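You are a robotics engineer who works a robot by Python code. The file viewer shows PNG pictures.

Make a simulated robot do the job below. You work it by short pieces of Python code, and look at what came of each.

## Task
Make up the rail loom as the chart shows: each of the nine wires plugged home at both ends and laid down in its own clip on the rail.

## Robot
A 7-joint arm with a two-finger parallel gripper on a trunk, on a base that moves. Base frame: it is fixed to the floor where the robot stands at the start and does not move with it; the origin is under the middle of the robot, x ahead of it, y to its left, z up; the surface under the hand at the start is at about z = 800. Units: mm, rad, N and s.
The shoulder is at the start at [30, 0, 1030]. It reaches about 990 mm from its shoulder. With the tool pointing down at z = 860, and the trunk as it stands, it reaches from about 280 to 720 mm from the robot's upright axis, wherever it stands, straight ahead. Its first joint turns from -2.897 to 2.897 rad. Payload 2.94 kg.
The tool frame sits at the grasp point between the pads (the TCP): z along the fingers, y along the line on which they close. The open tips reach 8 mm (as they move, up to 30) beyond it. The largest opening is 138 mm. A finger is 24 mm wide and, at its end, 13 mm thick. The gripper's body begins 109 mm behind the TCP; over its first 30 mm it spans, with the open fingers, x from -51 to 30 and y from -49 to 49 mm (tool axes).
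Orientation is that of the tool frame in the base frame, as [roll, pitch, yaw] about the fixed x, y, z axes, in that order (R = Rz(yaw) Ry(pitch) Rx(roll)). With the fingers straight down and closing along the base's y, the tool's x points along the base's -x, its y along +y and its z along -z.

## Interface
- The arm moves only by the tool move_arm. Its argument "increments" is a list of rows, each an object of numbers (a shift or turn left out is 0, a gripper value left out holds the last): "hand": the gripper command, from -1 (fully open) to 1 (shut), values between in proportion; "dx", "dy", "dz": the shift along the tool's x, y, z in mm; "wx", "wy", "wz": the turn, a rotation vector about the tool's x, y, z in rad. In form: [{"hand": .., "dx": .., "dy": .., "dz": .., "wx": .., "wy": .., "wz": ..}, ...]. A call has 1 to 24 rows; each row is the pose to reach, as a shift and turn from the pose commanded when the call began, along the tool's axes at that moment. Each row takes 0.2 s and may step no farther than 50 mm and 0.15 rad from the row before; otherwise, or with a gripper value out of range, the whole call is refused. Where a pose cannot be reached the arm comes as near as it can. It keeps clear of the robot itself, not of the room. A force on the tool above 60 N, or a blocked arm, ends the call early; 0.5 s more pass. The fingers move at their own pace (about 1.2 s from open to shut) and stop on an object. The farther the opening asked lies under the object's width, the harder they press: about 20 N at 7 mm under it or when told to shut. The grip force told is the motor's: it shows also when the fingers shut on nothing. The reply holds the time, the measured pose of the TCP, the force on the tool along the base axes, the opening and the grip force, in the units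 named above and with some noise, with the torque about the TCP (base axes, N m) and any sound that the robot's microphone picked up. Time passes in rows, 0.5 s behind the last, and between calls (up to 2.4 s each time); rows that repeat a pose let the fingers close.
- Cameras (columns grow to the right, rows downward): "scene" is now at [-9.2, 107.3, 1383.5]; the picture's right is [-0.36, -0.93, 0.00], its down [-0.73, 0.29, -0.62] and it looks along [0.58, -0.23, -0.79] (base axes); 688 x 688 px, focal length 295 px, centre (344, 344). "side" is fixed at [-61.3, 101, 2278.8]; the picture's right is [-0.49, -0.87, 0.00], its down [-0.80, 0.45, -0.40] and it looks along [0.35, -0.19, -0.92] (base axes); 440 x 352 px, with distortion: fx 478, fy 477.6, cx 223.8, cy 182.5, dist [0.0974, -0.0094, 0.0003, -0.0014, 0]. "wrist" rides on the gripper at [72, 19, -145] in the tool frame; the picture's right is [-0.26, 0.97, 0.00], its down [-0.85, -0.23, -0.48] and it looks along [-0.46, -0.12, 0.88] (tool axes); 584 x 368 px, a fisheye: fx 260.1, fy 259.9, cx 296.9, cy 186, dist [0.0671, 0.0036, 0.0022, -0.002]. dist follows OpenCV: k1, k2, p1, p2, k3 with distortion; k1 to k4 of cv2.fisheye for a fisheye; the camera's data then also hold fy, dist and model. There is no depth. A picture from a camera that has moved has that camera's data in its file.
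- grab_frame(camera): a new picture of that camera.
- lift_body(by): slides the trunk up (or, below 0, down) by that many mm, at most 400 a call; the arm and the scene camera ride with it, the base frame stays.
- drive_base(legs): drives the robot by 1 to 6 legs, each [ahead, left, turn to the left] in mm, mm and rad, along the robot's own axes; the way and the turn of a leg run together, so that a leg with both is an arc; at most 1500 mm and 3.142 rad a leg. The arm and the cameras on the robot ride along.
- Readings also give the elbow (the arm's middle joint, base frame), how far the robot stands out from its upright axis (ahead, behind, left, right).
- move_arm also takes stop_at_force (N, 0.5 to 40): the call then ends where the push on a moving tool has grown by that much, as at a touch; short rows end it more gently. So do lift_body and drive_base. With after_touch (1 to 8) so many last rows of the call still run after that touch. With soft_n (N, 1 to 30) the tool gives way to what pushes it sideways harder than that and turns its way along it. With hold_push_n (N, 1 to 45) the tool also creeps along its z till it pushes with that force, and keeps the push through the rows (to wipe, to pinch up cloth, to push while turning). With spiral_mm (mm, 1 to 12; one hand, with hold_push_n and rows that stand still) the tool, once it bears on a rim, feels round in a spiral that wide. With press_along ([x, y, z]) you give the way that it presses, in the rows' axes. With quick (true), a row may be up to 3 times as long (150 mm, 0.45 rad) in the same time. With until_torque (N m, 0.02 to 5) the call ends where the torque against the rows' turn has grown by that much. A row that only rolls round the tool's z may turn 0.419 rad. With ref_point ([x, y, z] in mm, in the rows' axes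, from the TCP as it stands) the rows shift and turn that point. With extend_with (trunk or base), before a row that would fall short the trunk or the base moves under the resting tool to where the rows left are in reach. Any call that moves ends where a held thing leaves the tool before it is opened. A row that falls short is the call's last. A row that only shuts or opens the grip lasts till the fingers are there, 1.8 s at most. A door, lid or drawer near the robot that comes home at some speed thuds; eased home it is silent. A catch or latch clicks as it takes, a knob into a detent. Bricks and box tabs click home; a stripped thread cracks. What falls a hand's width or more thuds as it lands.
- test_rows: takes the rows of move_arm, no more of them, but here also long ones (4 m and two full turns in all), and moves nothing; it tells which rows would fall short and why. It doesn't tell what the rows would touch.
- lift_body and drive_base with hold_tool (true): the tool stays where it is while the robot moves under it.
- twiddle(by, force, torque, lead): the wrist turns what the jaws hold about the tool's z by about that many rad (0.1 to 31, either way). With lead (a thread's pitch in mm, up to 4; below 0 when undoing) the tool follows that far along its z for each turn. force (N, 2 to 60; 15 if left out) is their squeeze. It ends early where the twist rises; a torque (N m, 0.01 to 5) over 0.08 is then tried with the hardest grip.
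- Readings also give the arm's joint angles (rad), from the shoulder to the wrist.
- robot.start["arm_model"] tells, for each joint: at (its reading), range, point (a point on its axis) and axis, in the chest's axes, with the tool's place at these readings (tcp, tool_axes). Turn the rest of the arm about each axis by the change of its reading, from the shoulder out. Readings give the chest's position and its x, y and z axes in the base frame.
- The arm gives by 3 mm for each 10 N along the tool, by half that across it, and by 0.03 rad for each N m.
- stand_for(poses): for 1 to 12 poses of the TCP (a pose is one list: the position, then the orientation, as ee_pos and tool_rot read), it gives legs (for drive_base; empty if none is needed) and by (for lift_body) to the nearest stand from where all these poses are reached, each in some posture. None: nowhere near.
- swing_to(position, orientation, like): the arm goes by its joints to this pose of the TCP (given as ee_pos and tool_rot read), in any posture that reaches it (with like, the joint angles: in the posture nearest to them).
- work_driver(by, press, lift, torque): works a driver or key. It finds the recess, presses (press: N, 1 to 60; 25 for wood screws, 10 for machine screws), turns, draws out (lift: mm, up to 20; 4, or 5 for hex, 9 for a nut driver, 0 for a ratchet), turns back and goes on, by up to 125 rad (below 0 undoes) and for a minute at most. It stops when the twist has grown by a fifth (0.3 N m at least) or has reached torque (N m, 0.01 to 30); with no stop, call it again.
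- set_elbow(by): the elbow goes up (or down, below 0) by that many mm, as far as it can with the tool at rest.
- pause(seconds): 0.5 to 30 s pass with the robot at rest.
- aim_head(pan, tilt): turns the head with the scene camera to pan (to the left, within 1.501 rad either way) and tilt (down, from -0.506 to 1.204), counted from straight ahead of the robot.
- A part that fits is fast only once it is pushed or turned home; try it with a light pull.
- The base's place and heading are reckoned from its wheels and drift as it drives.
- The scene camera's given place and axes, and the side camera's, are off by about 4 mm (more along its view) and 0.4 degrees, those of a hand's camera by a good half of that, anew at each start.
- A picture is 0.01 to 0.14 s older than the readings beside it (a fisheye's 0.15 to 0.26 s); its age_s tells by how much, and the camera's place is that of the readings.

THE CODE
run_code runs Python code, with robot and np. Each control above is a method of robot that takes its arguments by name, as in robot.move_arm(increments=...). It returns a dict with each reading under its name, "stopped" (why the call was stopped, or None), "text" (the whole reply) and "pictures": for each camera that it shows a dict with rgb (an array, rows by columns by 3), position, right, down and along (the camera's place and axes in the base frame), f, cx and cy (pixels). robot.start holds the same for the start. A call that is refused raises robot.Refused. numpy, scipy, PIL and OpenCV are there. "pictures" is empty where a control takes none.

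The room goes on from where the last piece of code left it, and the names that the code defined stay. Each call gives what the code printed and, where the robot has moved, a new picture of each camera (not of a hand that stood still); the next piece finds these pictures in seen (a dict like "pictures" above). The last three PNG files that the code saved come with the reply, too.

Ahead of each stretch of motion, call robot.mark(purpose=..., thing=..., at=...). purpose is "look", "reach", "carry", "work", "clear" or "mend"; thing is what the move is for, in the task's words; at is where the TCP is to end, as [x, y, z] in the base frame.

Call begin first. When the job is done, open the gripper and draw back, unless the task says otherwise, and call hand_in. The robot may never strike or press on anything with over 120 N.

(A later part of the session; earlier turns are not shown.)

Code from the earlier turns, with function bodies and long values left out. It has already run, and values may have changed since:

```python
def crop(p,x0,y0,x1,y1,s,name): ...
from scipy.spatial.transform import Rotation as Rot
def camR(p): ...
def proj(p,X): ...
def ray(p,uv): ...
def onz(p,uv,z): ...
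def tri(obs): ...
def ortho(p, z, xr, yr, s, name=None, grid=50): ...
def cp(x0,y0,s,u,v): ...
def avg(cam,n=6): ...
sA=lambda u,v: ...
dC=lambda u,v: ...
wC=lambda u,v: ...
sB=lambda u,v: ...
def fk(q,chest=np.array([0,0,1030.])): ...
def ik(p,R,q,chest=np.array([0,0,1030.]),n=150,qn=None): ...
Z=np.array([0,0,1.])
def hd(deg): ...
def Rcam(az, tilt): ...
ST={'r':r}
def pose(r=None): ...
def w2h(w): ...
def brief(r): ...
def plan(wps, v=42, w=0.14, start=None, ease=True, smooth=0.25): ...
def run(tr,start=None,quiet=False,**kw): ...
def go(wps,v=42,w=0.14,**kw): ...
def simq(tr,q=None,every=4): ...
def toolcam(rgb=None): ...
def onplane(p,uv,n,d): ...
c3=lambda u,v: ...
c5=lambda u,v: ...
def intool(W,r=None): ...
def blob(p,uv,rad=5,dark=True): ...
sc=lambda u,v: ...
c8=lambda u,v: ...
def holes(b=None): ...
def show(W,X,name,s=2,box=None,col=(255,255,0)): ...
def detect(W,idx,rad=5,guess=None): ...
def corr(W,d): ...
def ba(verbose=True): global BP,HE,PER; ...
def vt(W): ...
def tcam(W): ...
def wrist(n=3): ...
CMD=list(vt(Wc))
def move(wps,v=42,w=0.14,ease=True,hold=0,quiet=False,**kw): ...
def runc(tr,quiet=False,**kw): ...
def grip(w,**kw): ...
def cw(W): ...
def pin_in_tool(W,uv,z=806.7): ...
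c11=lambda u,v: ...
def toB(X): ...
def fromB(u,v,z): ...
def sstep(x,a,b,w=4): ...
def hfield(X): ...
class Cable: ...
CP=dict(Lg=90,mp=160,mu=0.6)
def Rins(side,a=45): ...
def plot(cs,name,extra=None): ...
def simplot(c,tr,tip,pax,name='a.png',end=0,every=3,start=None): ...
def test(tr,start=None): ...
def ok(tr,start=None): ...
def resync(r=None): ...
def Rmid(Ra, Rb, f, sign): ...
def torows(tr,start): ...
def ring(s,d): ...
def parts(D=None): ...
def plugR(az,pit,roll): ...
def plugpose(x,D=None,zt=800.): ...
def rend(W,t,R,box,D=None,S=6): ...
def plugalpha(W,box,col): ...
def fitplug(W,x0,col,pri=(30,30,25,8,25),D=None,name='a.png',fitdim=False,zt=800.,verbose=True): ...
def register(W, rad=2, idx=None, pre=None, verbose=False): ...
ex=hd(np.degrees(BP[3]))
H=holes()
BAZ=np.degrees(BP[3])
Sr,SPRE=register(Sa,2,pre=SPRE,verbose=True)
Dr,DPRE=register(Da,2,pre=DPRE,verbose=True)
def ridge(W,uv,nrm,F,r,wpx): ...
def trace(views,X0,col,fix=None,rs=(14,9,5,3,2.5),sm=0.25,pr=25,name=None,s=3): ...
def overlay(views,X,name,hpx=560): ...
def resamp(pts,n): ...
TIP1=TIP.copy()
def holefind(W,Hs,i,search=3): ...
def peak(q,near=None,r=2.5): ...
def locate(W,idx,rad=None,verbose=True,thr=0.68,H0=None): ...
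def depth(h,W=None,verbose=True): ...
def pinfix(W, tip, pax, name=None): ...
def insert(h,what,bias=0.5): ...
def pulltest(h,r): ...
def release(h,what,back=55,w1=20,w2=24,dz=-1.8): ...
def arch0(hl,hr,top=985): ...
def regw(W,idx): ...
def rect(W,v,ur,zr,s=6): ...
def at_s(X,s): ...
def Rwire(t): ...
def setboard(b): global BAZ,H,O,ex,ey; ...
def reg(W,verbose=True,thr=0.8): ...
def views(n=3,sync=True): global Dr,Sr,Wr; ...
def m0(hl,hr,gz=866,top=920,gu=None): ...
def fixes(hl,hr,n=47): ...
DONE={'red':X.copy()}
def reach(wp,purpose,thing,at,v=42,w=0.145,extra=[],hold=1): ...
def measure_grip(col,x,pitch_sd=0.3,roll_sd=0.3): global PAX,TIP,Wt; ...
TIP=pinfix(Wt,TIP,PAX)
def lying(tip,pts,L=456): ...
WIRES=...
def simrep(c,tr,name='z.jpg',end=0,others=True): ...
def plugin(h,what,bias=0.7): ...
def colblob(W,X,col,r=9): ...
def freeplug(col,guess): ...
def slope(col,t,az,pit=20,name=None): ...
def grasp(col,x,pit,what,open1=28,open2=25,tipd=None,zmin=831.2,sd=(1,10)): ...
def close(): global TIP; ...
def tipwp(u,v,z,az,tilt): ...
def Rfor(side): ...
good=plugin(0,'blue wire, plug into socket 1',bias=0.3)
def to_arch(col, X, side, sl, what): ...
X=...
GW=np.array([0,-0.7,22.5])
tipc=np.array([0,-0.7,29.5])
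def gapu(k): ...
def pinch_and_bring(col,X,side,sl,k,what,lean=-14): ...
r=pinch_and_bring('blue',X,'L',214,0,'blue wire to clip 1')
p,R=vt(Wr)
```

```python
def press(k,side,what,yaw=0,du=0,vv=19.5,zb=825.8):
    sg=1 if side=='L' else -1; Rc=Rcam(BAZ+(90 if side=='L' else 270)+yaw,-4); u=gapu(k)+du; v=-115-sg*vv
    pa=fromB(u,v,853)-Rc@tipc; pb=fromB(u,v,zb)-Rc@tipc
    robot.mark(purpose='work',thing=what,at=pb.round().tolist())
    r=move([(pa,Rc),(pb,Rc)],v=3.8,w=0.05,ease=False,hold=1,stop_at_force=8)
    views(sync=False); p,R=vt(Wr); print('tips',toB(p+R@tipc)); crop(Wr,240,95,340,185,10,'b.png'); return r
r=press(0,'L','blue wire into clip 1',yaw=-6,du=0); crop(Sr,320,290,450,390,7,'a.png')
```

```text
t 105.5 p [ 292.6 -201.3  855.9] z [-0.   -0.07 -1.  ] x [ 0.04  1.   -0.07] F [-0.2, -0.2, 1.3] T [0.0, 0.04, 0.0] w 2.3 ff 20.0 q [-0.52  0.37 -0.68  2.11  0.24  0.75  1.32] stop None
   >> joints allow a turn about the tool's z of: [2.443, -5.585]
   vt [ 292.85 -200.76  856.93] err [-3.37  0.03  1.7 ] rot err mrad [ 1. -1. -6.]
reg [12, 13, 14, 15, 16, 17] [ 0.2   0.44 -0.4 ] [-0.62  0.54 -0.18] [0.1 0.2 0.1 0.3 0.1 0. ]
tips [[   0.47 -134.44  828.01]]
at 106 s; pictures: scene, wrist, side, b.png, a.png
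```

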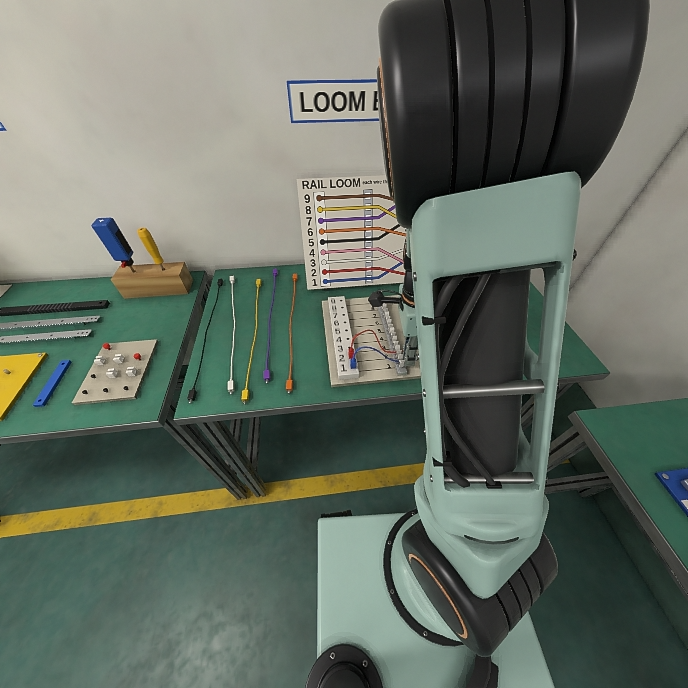

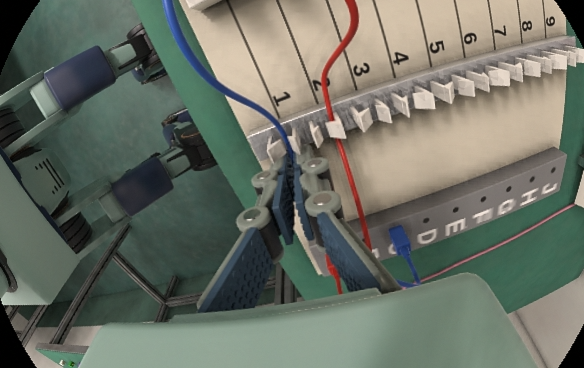

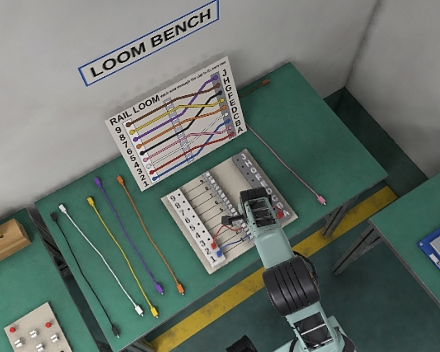

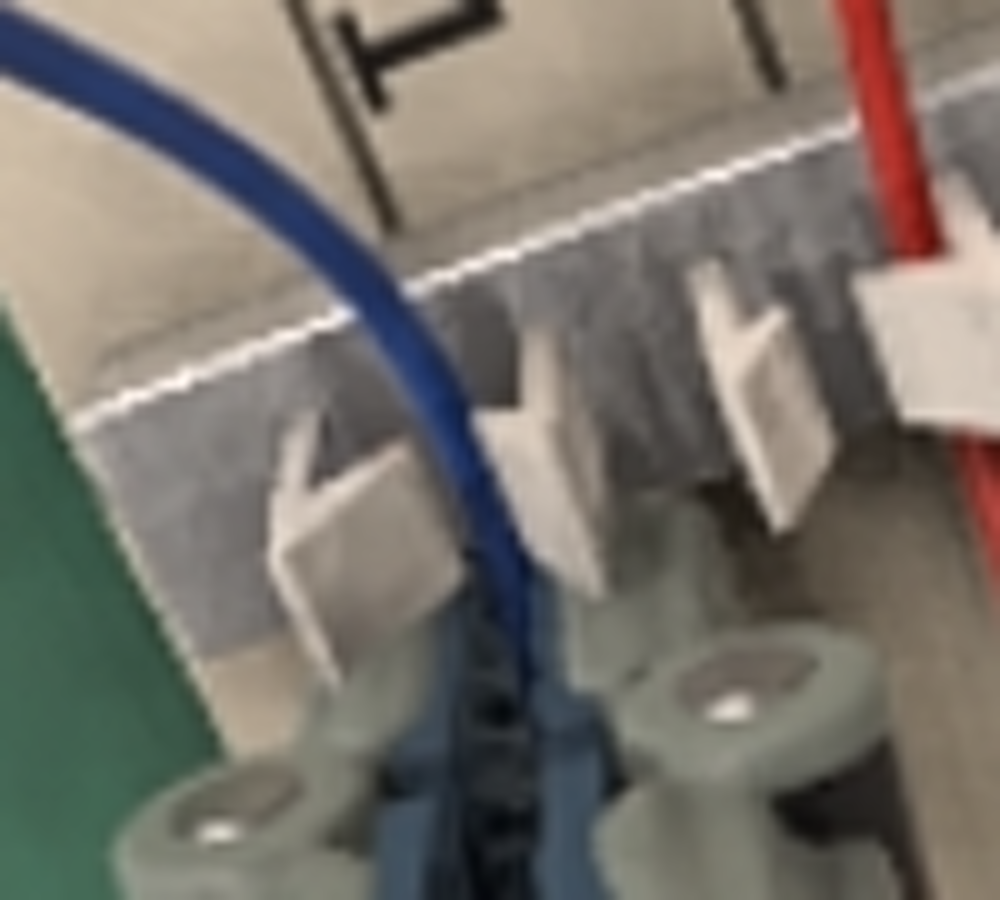

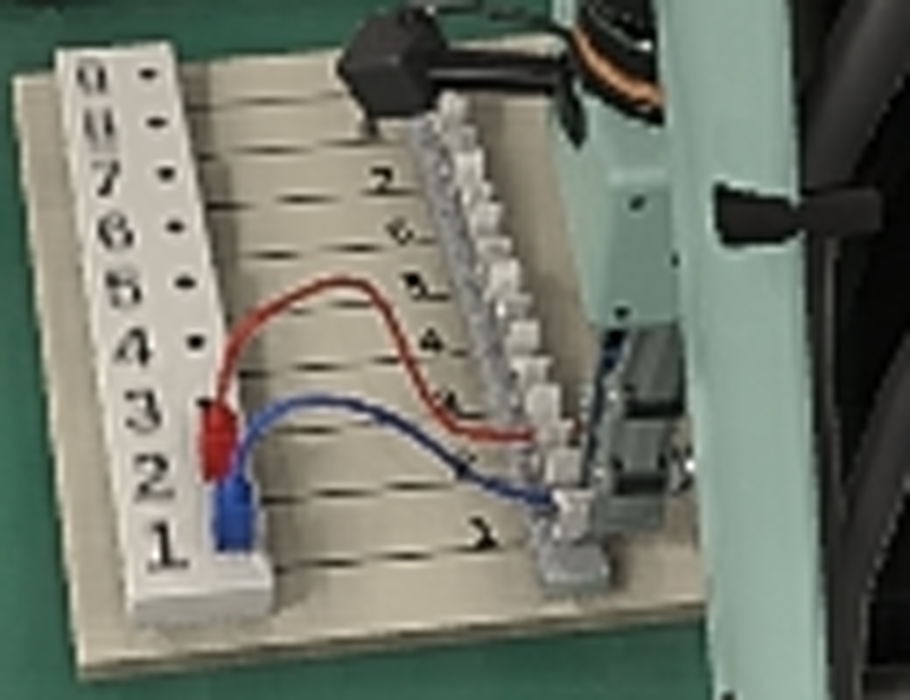

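```python
def tuck(k,dz=0,du=5.0):
    s=-1 if k%2==0 else 1; p,R=CMD[0]+dz*Z,CMD[1]
    r=move([(p+0.25*s*du*ex,R),(p+s*du*ex,R)],v=3,ease=False,hold=1,quiet=True); views(sync=False); p,R=vt(Wr); print('F',r['ft_force'],'tips',toB(p+R@tipc)); crop(Wr,240,95,340,185,8,'b.png'); return r
r=tuck(0,-1.8,4.5)
```

```text
reg [12, 13, 14, 15, 16, 17] [ 2.73 -0.5   0.51] [-0.57 -0.56 -4.26] [0.1 0.2 0.1 0.  0.1 0.1]
F [0.3, -0.2, 0.2] tips [[  -3.45 -133.67  825.39]]
at 106 s; pictures: scene, wrist, side, b.png
```

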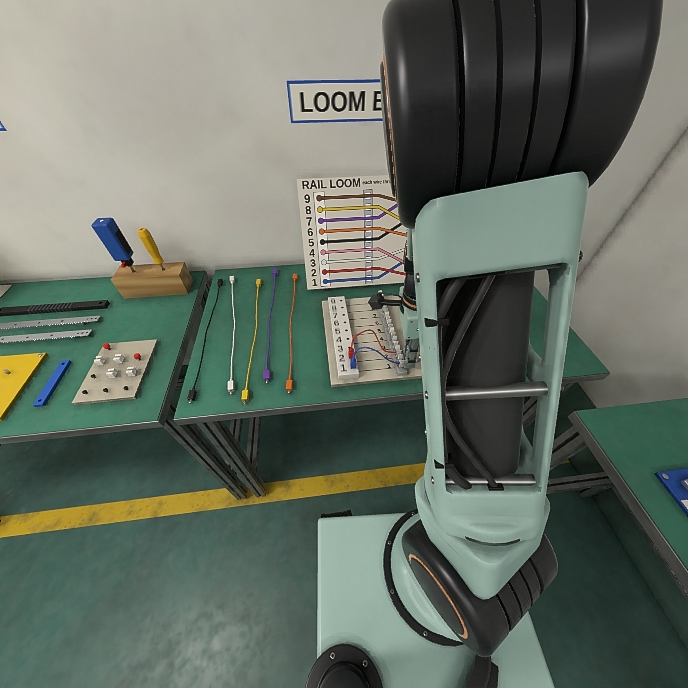

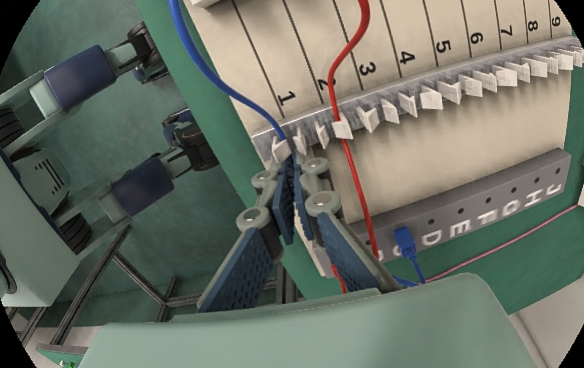

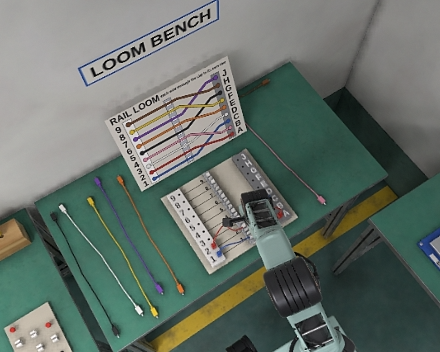

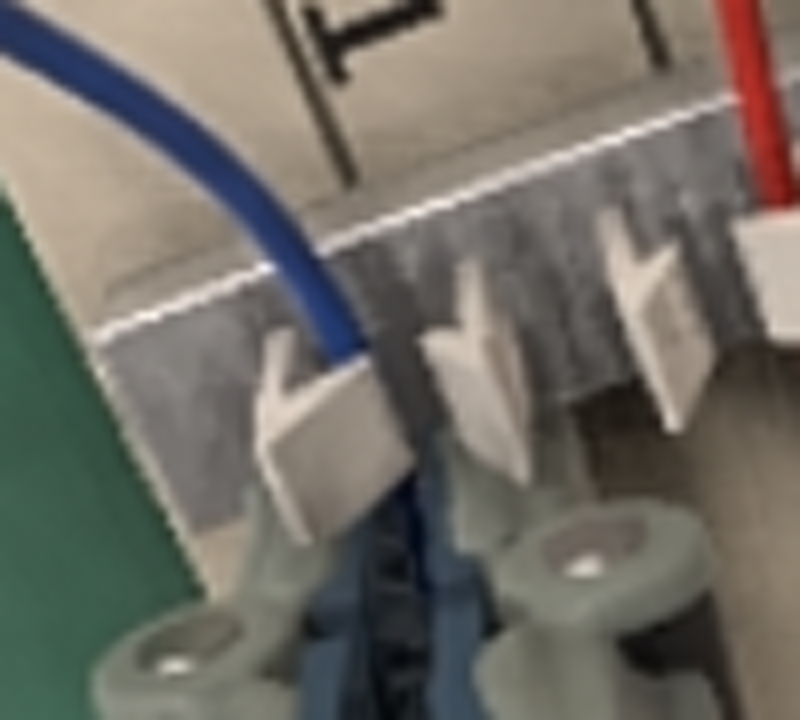

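```python
def unclip(what,h=85):
    p,R=CMD[0].copy(),CMD[1]; robot.mark(purpose='clear',thing=what,at=(p+h*Z).round().tolist())
    tr=[(p+0.5*Z,R,12),(p+1*Z,R,13)]; ST['w']=13; tr+=plan([(p+35*Z,R,13),(p+h*Z,R,14)],start=(p+Z,R),v=25); r=runc(tr+[tr[-1]]); views(); return r
unclip('blue wire in clip 1'); crop(Wr,180,20,440,300,4,'a.png'); crop(Dr,190,150,310,280,7,'b.png')
```

```text
t 108.4 p [ 289.3 -201.2  939.3] z [-0.   -0.07 -1.  ] x [ 0.04  1.   -0.07] F [0.3, 0.3, -0.1] T [-0.02, 0.02, -0.04] w 13.2 ff 0.0 q [-0.61  0.19 -0.75  2.03  0.08  0.96  1.44] stop None
   >> joints allow a turn about the tool's z of: [2.618, -4.538]
   vt [ 288.43 -199.58  939.77] err [-3.3   1.53  1.34] rot err mrad [ 2. -1. -5.]
reg [10, 12, 13, 14, 15, 16, 17] [-0.16  1.07  0.09] [-1.93 -1.19  0.42] [0.1 0.1 0.  0.  0.1 0.  0.1]
at 108 s; pictures: scene, wrist, side, a.png, b.png
```

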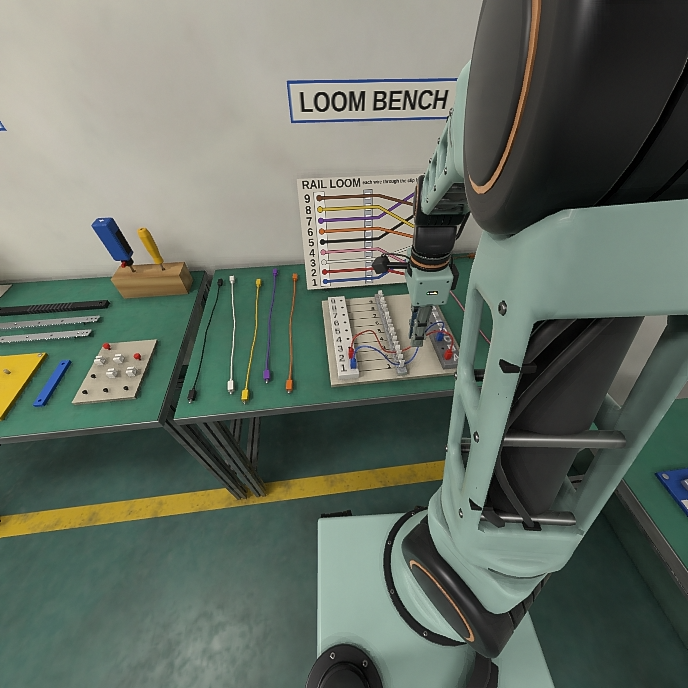

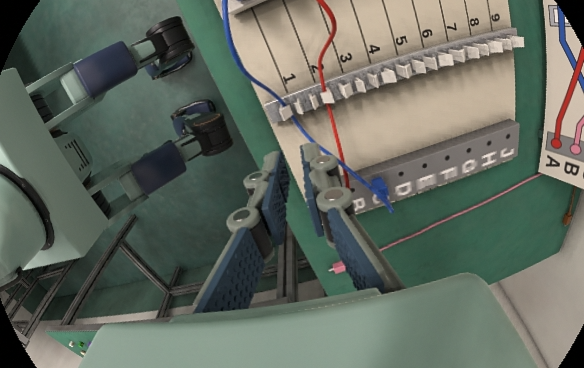

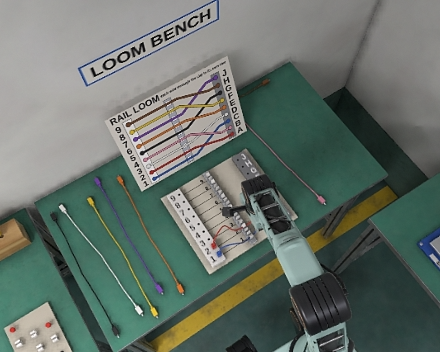

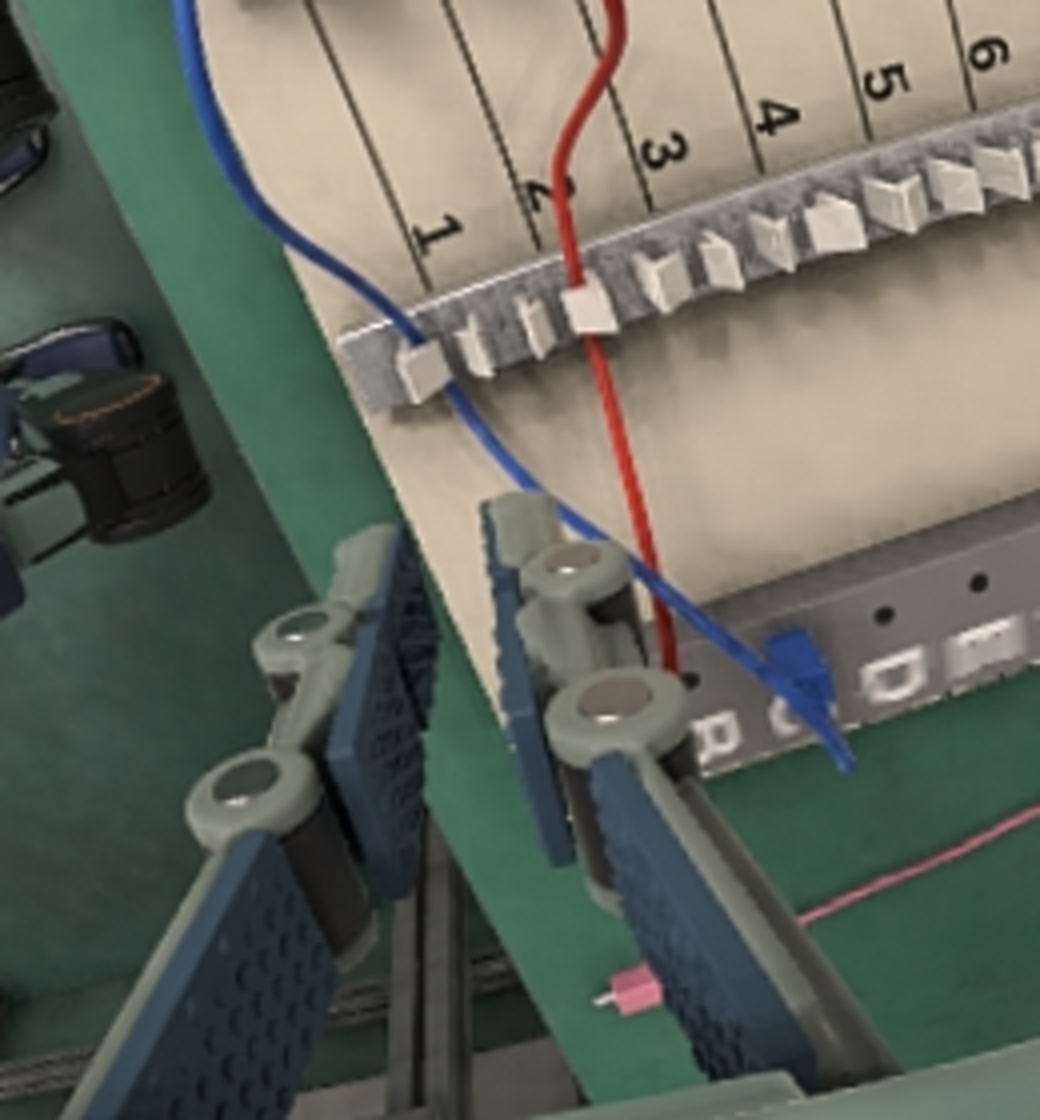

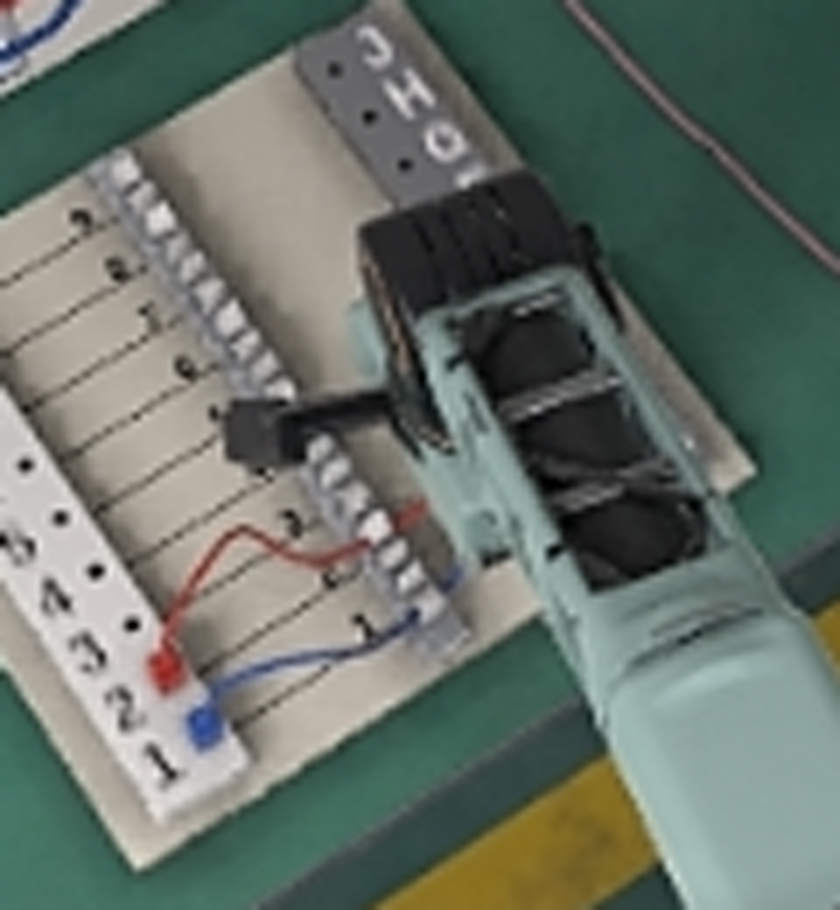

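```python
X0=m0(0,11,gz=830,top=900); X0[8:26]-=np.sin(np.linspace(0,np.pi,18))[:,None]*ex*12
Xb,cnt=trace([Sr,Dr,Wr],X0,'blue',fix=fixes(0,11,61),rs=(20,14,9,5,3,2.5),sm=0.5); DONE['blue']=Xb; print(toB(Xb)[8:56:3].round(0).tolist())
for k in ('blue',): WIRES.pop(k,None)
Rg=Rcam(189,45); tipw=np.array([239,214,806.3]); pg=tipw-Rg@TIP1; Rp=Rcam(189,40); pre=pg+[8,1,38]; Ra=CMD[1]
def pickpath(sh=np.zeros(3)):
    return plan([(np.array([300,-150,985.])+sh*0.3,Rmid(Ra,Rp,0.15,-1),20),(np.array([300,110,955.])+sh,Rmid(Ra,Rp,0.72,-1),26),(pre+sh,Rp,28),(pg+sh,Rg,24)],start=tuple(CMD))
for sh in [(0,0,0),(0,0,-70),(0,-60,0),(-40,-30,0)]:
    print(sh,ok(pickpath(np.array(sh,float)))[1][:220])
```

```text
[[-1.0, -4.0, 888.0], [-4.0, -14.0, 905.0], [-11.0, -38.0, 908.0], [-16.0, -59.0, 891.0], [-15.0, -72.0, 872.0], [-13.0, -83.0, 854.0], [-9.0, -98.0, 838.0], [-4.0, -118.0, 831.0], [1.0, -138.0, 834.0], [9.0, -150.0, 847.0], [18.0, -157.0, 866.0], [29.0, -166.0, 885.0], [40.0, -179.0, 899.0], [52.0, -197.0, 903.0], [57.0, -216.0, 896.0], [59.0, -228.0, 878.0]]
(0, 0, 0) every row is in reach
(0, 0, -70) every row is in reach
(0, -60, 0) every row is in reach
(-40, -30, 0) every row is in reach
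at 108 s; pictures: scene, wrist, side
```

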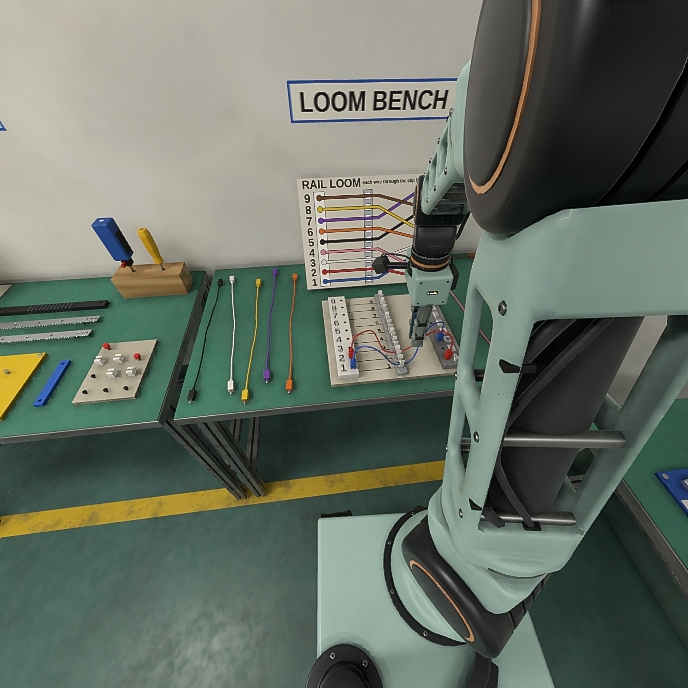

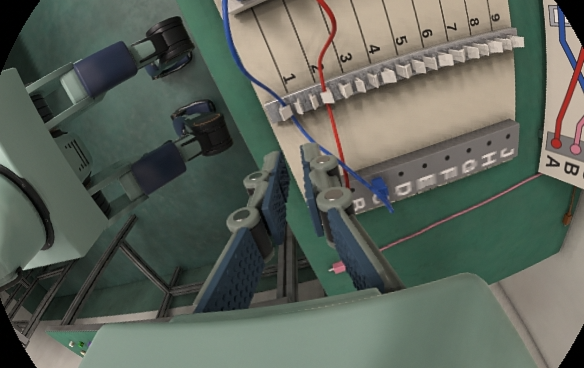

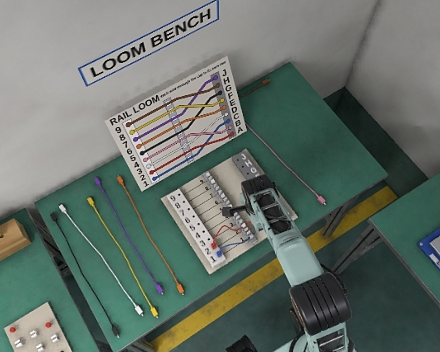

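```python
r=reach([(np.array([300,-150,985.]),Rmid(Ra,Rp,0.15,-1),20),(np.array([300,110,955.]),Rmid(Ra,Rp,0.72,-1),26),(pre,Rp,28)],'reach','white wire, first plug',pg,extra=[(pg,Rg,24)])
if r: views(); t,R,x=fitplug(Wr,[239,214,189,0,0],'white',pri=(30,30,25,0.3,0.3),name='b.png'); crop(Wr,220,70,380,230,5,'a.png')
```

```text
t 112.3 p [289.  219.5 871.9] z [-0.63 -0.09 -0.77] x [-0.76 -0.12  0.64] F [-0.8, 0.7, -0.2] T [-0.02, 0.0, 0.01] w 27.8 ff 0.0 q [-0.64  1.17 -0.07  0.66  0.37  1.94  0.46] stop None
   >> joints allow a turn about the tool's z of: [2.618, -3.665]
   vt [289.3  219.29 873.16] err [ 1.4  -2.86  4.11] rot err mrad [ 4. -2. -7.]
reg [2, 3, 4, 5] [-0.45  0.42  0.37] [ 0.5  -0.2  -0.78] [0.1 0.1 0.1 0.1]
plug tip [240.54 213.68 806.64] az,pitch,roll [190.44   0.01  -4.33] dims [] cost 0.11
at 112 s; pictures: scene, wrist, side, b.png, a.png
```

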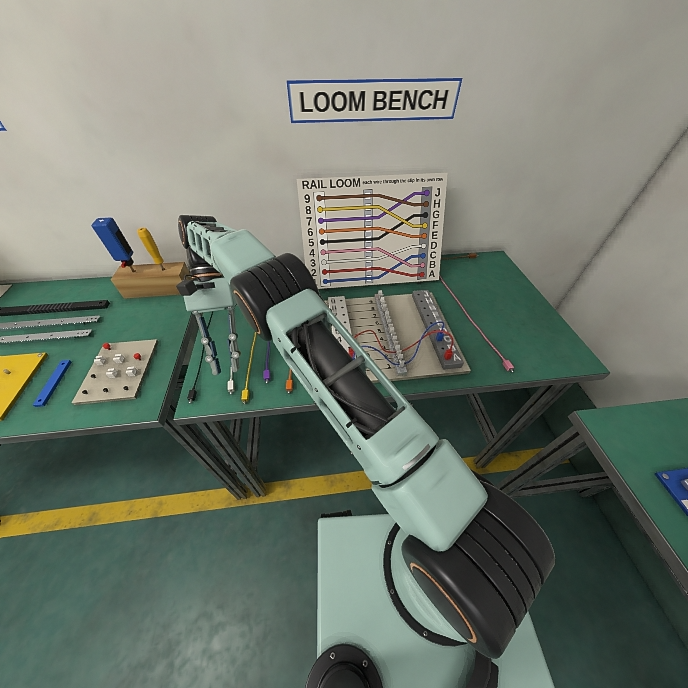

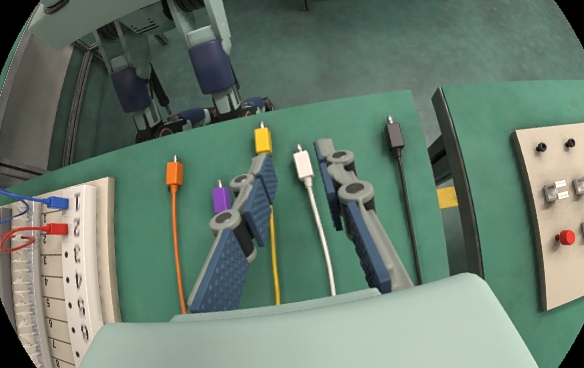

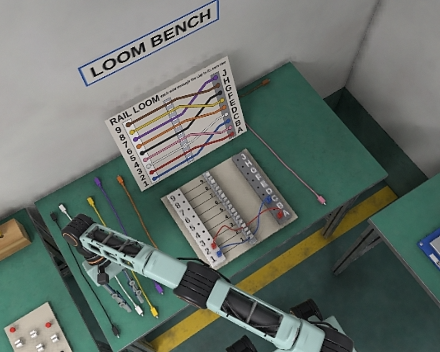

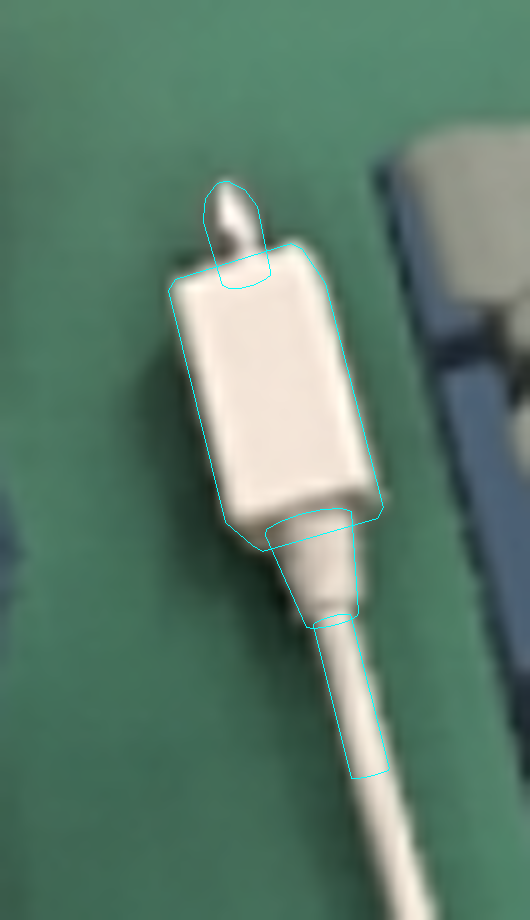

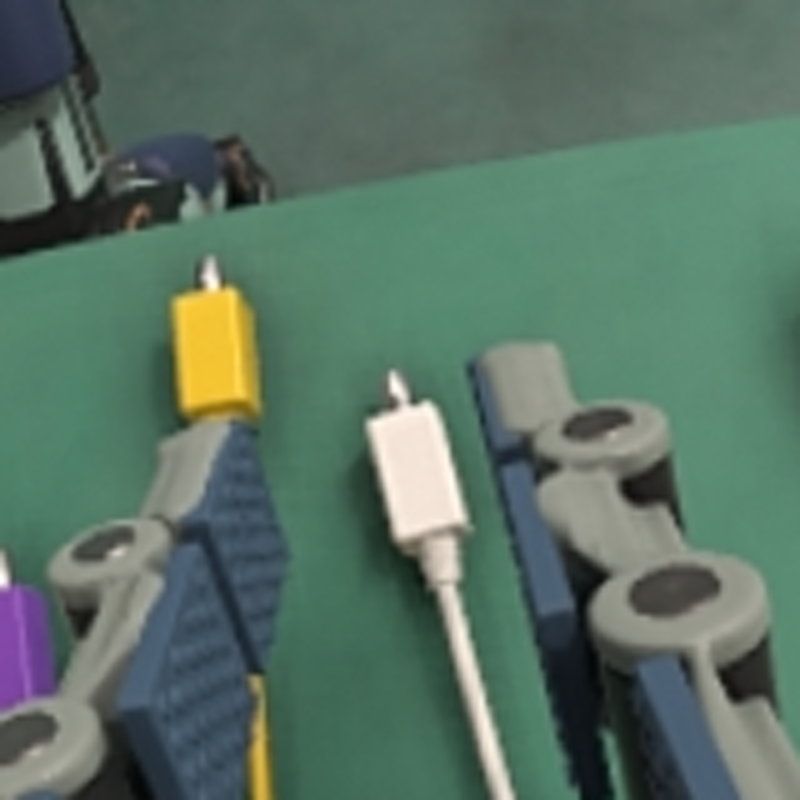

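```python
x[4]=0; Rg=Rcam(x[2],45); print(ok(plan([(t-Rg@TIP1,Rg,22)],start=tuple(CMD)))[1][:150])
x=grasp('white',x,0,'white wire, first plug',open1=24,open2=22,tipd=TIP1,sd=(0.3,0.3))
if 39.8<TIP@[.707,0,.707]<44 and TIP@[.707,0,-.707]>-27.5: r=close()
def carry_left(col,h,land_x,yh=-28,zh=1197,x1=None,plot_='z.jpg'):
    # first plug of a wire that lies left of the board, to right socket h
    Rf=Rins('R'); pin=H[h]-Rf@TIP; p0=CMD[0].copy(); az0=np.degrees(np.arctan2(CMD[1][1,0],CMD[1][0,0]))%360; yy=p0[1]; dy=pin[1]+319
    wp=[(p0+[-16,-2,48],Rcam(az0,35)),(np.array([max(p0[0]-10,285),yy-8,1050.]),Rcam(az0,-5)),(np.array([land_x-85,yy-30-(yy-110)*0.25,1190.]),Rcam(az0+18,-24)),(np.array([land_x,yh+dy,zh]),Rcam(262,-28)),(np.array([pin[0]+(land_x-pin[0])*0.6,-182+dy,1090]),Rcam(270,-37)),(pin+np.array([4,8,88]),Rf),(pin+np.array([0,0,15]),Rf)]
    tr=plan(wp,start=tuple(CMD),v=42,w=0.135); o=ok(tr+[(pin+[0,0,-15],Rf,0)]); print(o[1][:200],len(tr))
    c_=Cable(lying(CMD[0]+CMD[1]@TIP,WIRES[col][1:]),**CP); simrep(c_,tr,plot_); return tr,o[0],pin
tr,good,pin=carry_left('white',12,462)
```

```text
every row is in reach
plug tip [240.5  213.68 806.67] az,pitch,roll [190.43  -0.02  -4.57] dims [] cost 0.12
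t 113.2 p [292.1 222.  855.9] z [-0.66 -0.11 -0.74] x [-0.73 -0.12  0.67] F [0.6, 0.2, -0.2] T [0.01, -0.01, 0.02] w 25.1 ff 0.1 q [-0.52  1.31  0.38  0.49  0.02  2.01  0.59] stop None
   >> out of reach, approached as far as the arm can: row 2 (row 2: joint 6 at its end (1 is at the shoulder); short by 8.0 mm and 0.035 rad)
   >> joints allow a turn about the tool's z of: [2.443, -3.665]
   vt [291.85 221.81 856.6 ] err [10.63 -0.04 25.17] rot err mrad [ 13. -45. -20.]
plug tip [240.11 213.11 806.64] az,pitch,roll [190.55   0.03  -4.3 ] dims [] cost 0.07
tip in tool [ 5.01 -1.33 72.56] axis [ 0.74 -0.02  0.67] along 54.837351151780716 across -47.76008305410955
every row is in reach 30
 tip track [(668, 294, 6), (664, 295, 7), (662, 294, 7), (654, 291, 5), (629, 286, 2), (588, 276, 1), (522, 251, 1), (502, 229, 1), (490, 179, 4), (490, 123, 8), (483, 71, 1), (483, 71, 0), (484, 72, 1), (482, 71, 2), (479, 58, 2), (479, 58, 2)]
 free plug [475.  41. 809.] dir 77.0 u at L strip, rail, R strip 167.0 126.0 95.0
at 113 s; pictures: scene, wrist, side, b.png
```

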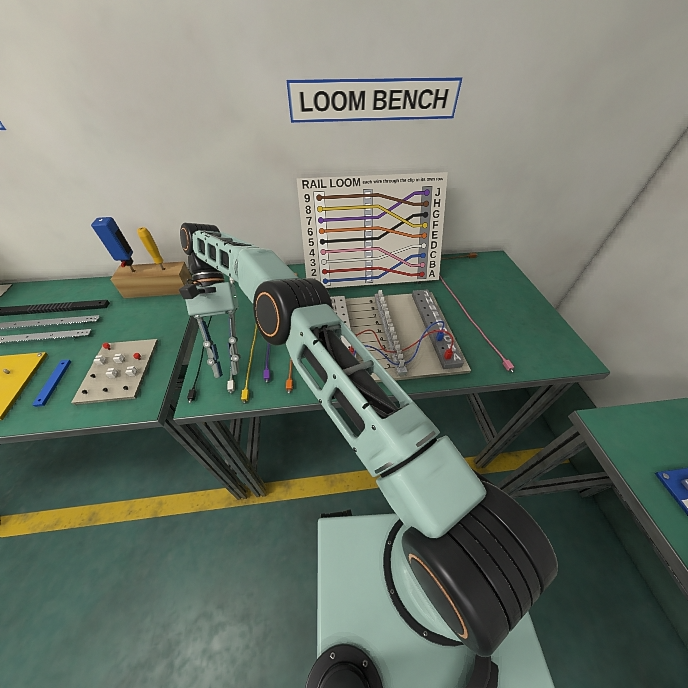

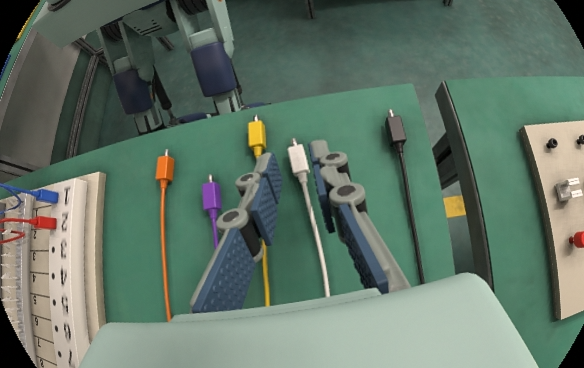

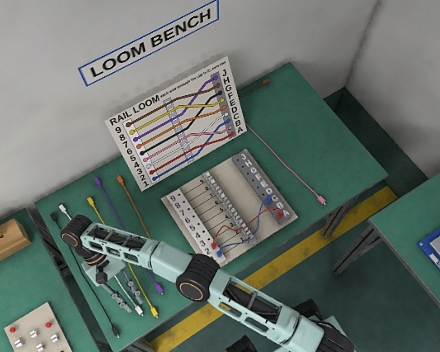

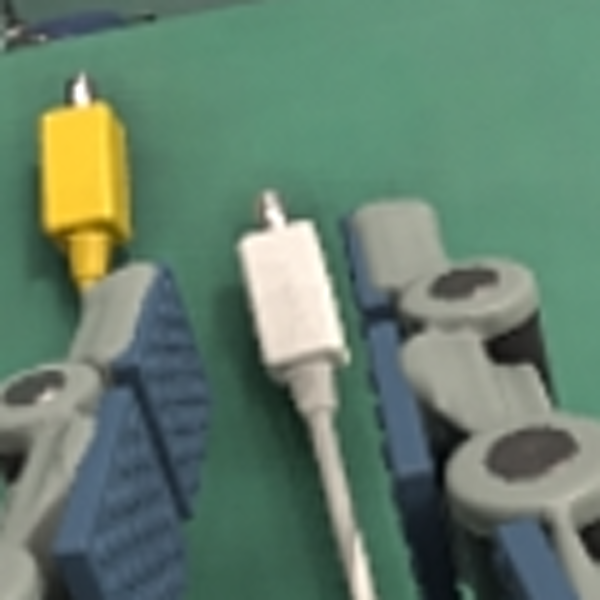

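```python
views(); x[3:]=0; t,R,x=fitplug(Wr,x,'white',pri=(30,30,25,0.3,0.1),name=None); Rg=Rcam(x[2],45); t[2]=806.3; pg=t-Rg@TIP1; pg[2]=831.0
tr=plan([(pg+[0,0,9],Rg,22)],start=tuple(CMD),v=12); o=ok(tr+[(pg,Rg,22)]); print(o)
if o[0]:
    r=runc(tr+[tr[-1]]); views(); print(CMD[0]-pg,Rot.from_matrix(CMD[1]@Rg.T).as_rotvec())
```

```text
reg [2, 3, 4, 5] [-0.37  0.63 -0.19] [ 1.01 -1.25 -2.26] [0.1 0.1 0.  0.1]
plug tip [240.   213.09 806.39] az,pitch,roll [190.51  -0.01  -1.43] dims [] cost 0.11
(True, 'every row is in reach')
t 114.3 p [278.9 221.1 838. ] z [-0.7  -0.13 -0.71] x [-0.7  -0.12  0.71] F [-0.6, -0.2, 0.5] T [0.02, 0.01, 0.05] w 21.7 ff 0.1 q [-0.53  1.34  0.38  0.51  0.03  2.01  0.59] stop None
   >> joints allow a turn about the tool's z of: [2.443, -3.665]
   vt [280.22 221.49 837.46] err [-0.49  0.17 -2.54] rot err mrad [-3. -2. -5.]
reg [2, 3, 4, 5] [-1.01  0.03 -0.01] [ 1.89 -1.54 -0.78] [0.2 0.  0.2 0.2]
[-1.35  0.46  6.95] [ 0. -0. -0.]
at 114 s; pictures: scene, wrist, side
```

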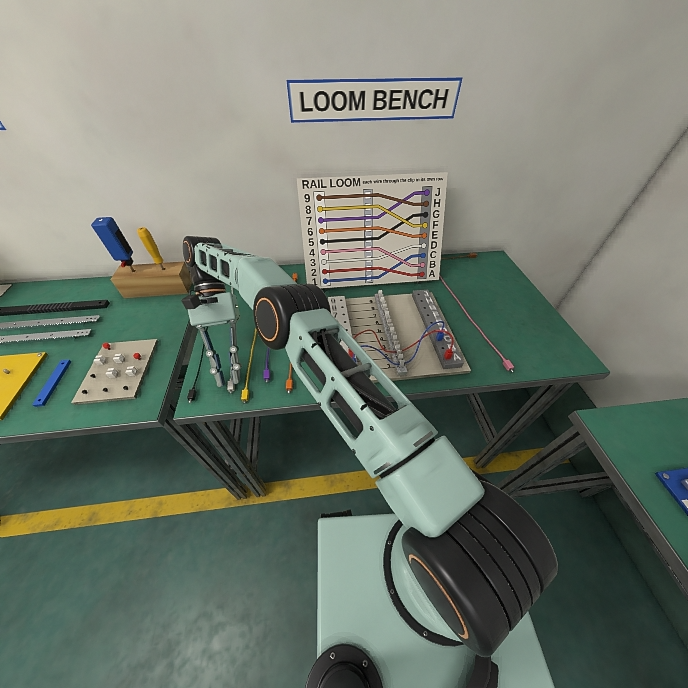

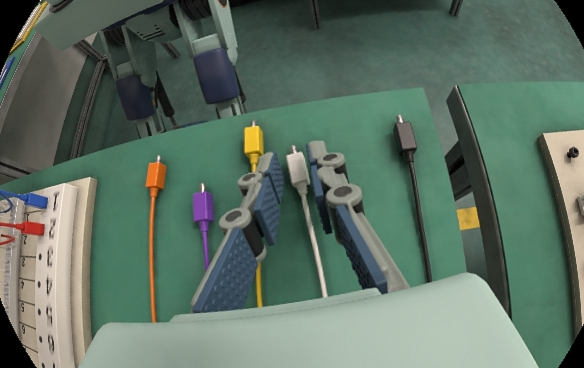

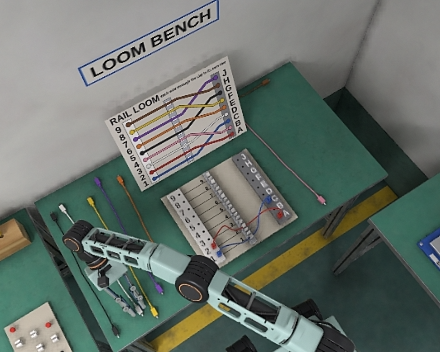

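```python
r=move([(pg+[0,0,0.2],Rg,21)],v=4,ease=False,hold=1); x=measure_grip('white',x,0.3,0.1)
if 39.8<TIP@[.707,0,.707]<44 and TIP@[.707,0,-.707]>-27.5: r=close()
def carry_left(col,h,land_x,yh=-28,zh=1200,xt=330,zt=1200,tt=-22,daz=0,plot_='z.jpg',lift=35):
    Rf=Rins('R'); pin=H[h]-Rf@TIP; p0=CMD[0].copy(); az0=np.degrees(np.arctan2(CMD[1][1,0],CMD[1][0,0]))%360; dy=pin[1]+319
    w=np.array(WIRES[col]); yl=np.interp(xt+100,w[:,0],w[:,1])-100*np.tan(np.radians(az0-180+daz))
    wp=[(p0+[-18,-3,45],Rcam(az0,lift)),(np.array([p0[0]-12,(p0[1]+yl)/2-4,1050.]),Rcam(az0,-5)),(np.array([xt,yl,zt]),Rcam(az0+daz,tt)),(np.array([land_x,yh+dy,zh]),Rcam(262,-28)),(np.array([pin[0]+(land_x-pin[0])*0.6,-182+dy,1090]),Rcam(270,-37)),(pin+np.array([4,8,88]),Rf),(pin+np.array([0,0,15]),Rf)]
    tr=plan(wp,start=tuple(CMD),v=44,w=0.135); o=ok(tr+[(pin+[0,0,-15],Rf,0)]); print(o[1][:200],len(tr))
    c_=Cable(lying(CMD[0]+CMD[1]@TIP,WIRES[col][1:]),**CP); simrep(c_,tr,plot_); return tr,o[0],pin
res=[carry_left('white',12,455,xt=xt,zt=zt,zh=zh,daz=daz) for xt,zt,zh,daz in [(320,1205,1205,8),(345,1210,1205,10)]]
```

```text
t 115.8 p [281.3 220.1 831.6] z [-0.7  -0.13 -0.71] x [-0.7  -0.12  0.71] F [-0.3, -0.2, -0.4] T [-0.03, 0.03, 0.0] w 21.7 ff 0.0 q [-0.53  1.36  0.38  0.48  0.02  2.02  0.58] stop None
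   >> joints allow a turn about the tool's z of: [2.443, -3.491]
   vt [282.2  219.85 832.98] err [ 1.49 -1.47  1.78] rot err mrad [-4. -2. -4.]
plug tip [240.56 212.76 806.36] az,pitch,roll [190.87   0.1   -1.36] dims [] cost 0.17
tip in tool [10.98 -1.26 47.99] axis [ 0.71 -0.01  0.71] along 41.694316821044126 across -26.162215231942486
t 116.3 p [281.1 220.1 831.7] z [-0.7  -0.13 -0.71] x [-0.7  -0.12  0.71] F [-0.4, -0.5, -0.6] T [-0.01, 0.0, 0.01] w 13.6 ff 20.3 q [-0.53  1.36  0.38  0.48  0.02  2.01  0.58] stop None
   >> mean force: [0.2, 0.03, 0.01]
   >> joints allow a turn about the tool's z of: [2.443, -3.491]
   vt [282.01 219.82 833.08] err [ 1.3  -1.5   1.88] rot err mrad [-4. -2. -3.]
pin px shift along,across 0.5 -0.34 width px 6.1 -> [11.37 -0.84 48.09]
every row is in reach 31
 tip track [(686, 298, 6), (670, 294, 7), (654, 291, 7), (629, 286, 5), (582, 276, 1), (491, 256, 1), (397, 234, 19), (421, 240, 22), (445, 220, 28), (463, 166, 32), (471, 100, 33), (466, 46, 1), (466, 46, 0), (467, 47, 1), (467, 47, 1), (467, 47, 1), (467, 47, 1)]
 free plug [461.  30. 810.] dir 70.0 u at L strip, rail, R strip 134.0 71.0 84.0
every row is in reach 31
 tip track [(686, 298, 6), (670, 294, 7), (654, 291, 7), (628, 286, 5), (584, 276, 1), (508, 259, 1), (415, 236, 22), (440, 243, 26), (460, 224, 32), (471, 170, 34), (474, 102, 33), (467, 47, 1), (467, 47, 0), (468, 47, 2), (467, 47, 2), (467, 48, 1), (467, 48, 2)]
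 free plug [462.  31. 810.] dir 70.0 u at L strip, rail, R strip 134.0 72.0 84.0
at 116 s; pictures: scene, wrist, side, b.png
```

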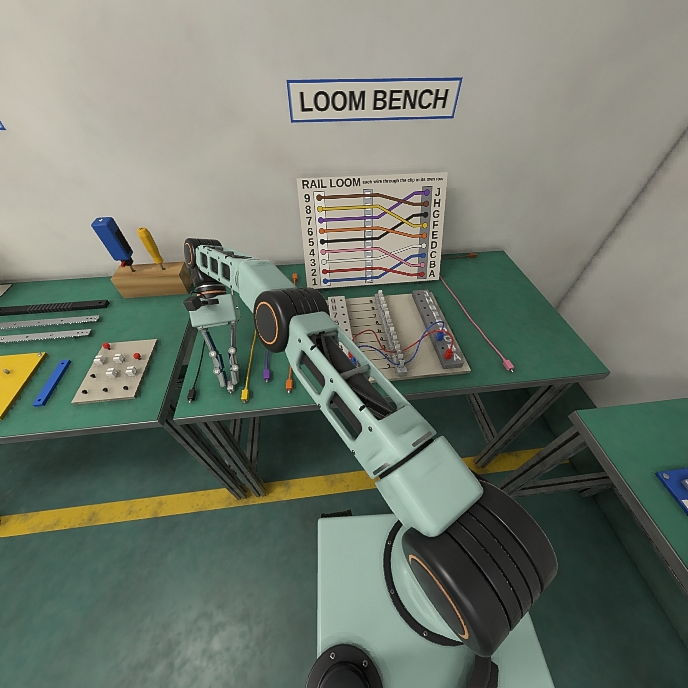

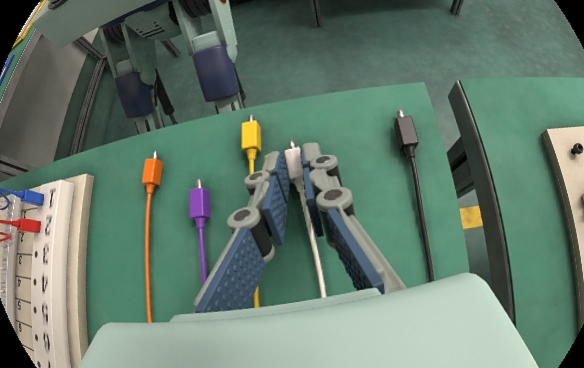

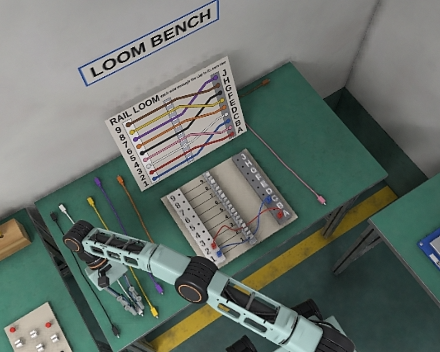

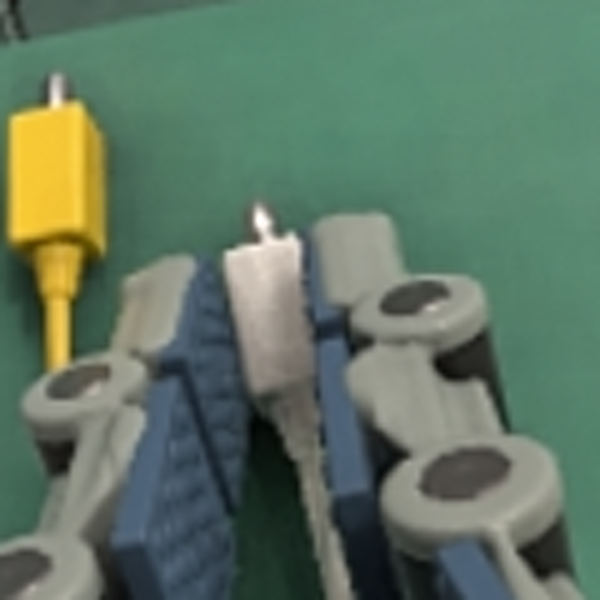

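```python
tr,good,pin=carry_left('white',12,458,yh=-14,xt=335,zt=1205,zh=1203,daz=9)
if good:
    robot.mark(purpose='carry',thing='white wire, first plug to socket D',at=pin.round().tolist())
    r=runc(tr+[tr[-1]]); views(); crop(Sr,250,250,500,410,5.5,'a.png'); crop(Wr,160,60,420,220,4,'b.png'); print(depth(12))
```

```text
every row is in reach 31
 tip track [(686, 298, 6), (670, 294, 7), (653, 291, 7), (628, 286, 5), (582, 276, 1), (498, 257, 1), (409, 235, 19), (436, 243, 22), (458, 224, 27), (471, 172, 30), (475, 109, 30), (469, 56, 1), (469, 57, 0), (470, 57, 2), (470, 57, 2), (469, 57, 2), (469, 58, 2)]
 free plug [465.  40. 809.] dir 75.0 u at L strip, rail, R strip 149.0 99.0 90.0
t 124.3 p [ 386.7 -318.2  890.7] z [-0.05  0.7  -0.72] x [ 0.04 -0.71 -0.7 ] F [0.6, -0.1, 0.1] T [0.03, 0.0, -0.01] w 13.6 ff 20.0 q [ 0.91  0.94  0.55  1.23  0.21  1.49 -2.17] stop None
   >> joints allow a turn about the tool's z of: [5.585, -1.571]
   vt [ 389.08 -318.66  890.15] err [-1.85 -0.81  2.41] rot err mrad [-11.   7.  -5.]
reg [10, 12, 13, 14, 15, 16, 17] [ 0.26 -0.19 -0.44] [ 0.43  0.73 -0.  ] [0.1 0.1 0.1 0.1 0.  0.1 0.1]
board shift [2.04 0.37 0.1 ] rot mrad [-0.16  2.38 -5.68] res {10: 0.1, 12: 0.1, 13: 0.1, 14: 0.1, 15: 0.0, 16: 0.1, 17: 0.0}
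[  3.92   1.93 -17.17]
at 127 s; pictures: scene, wrist, side, a.png, b.png
```

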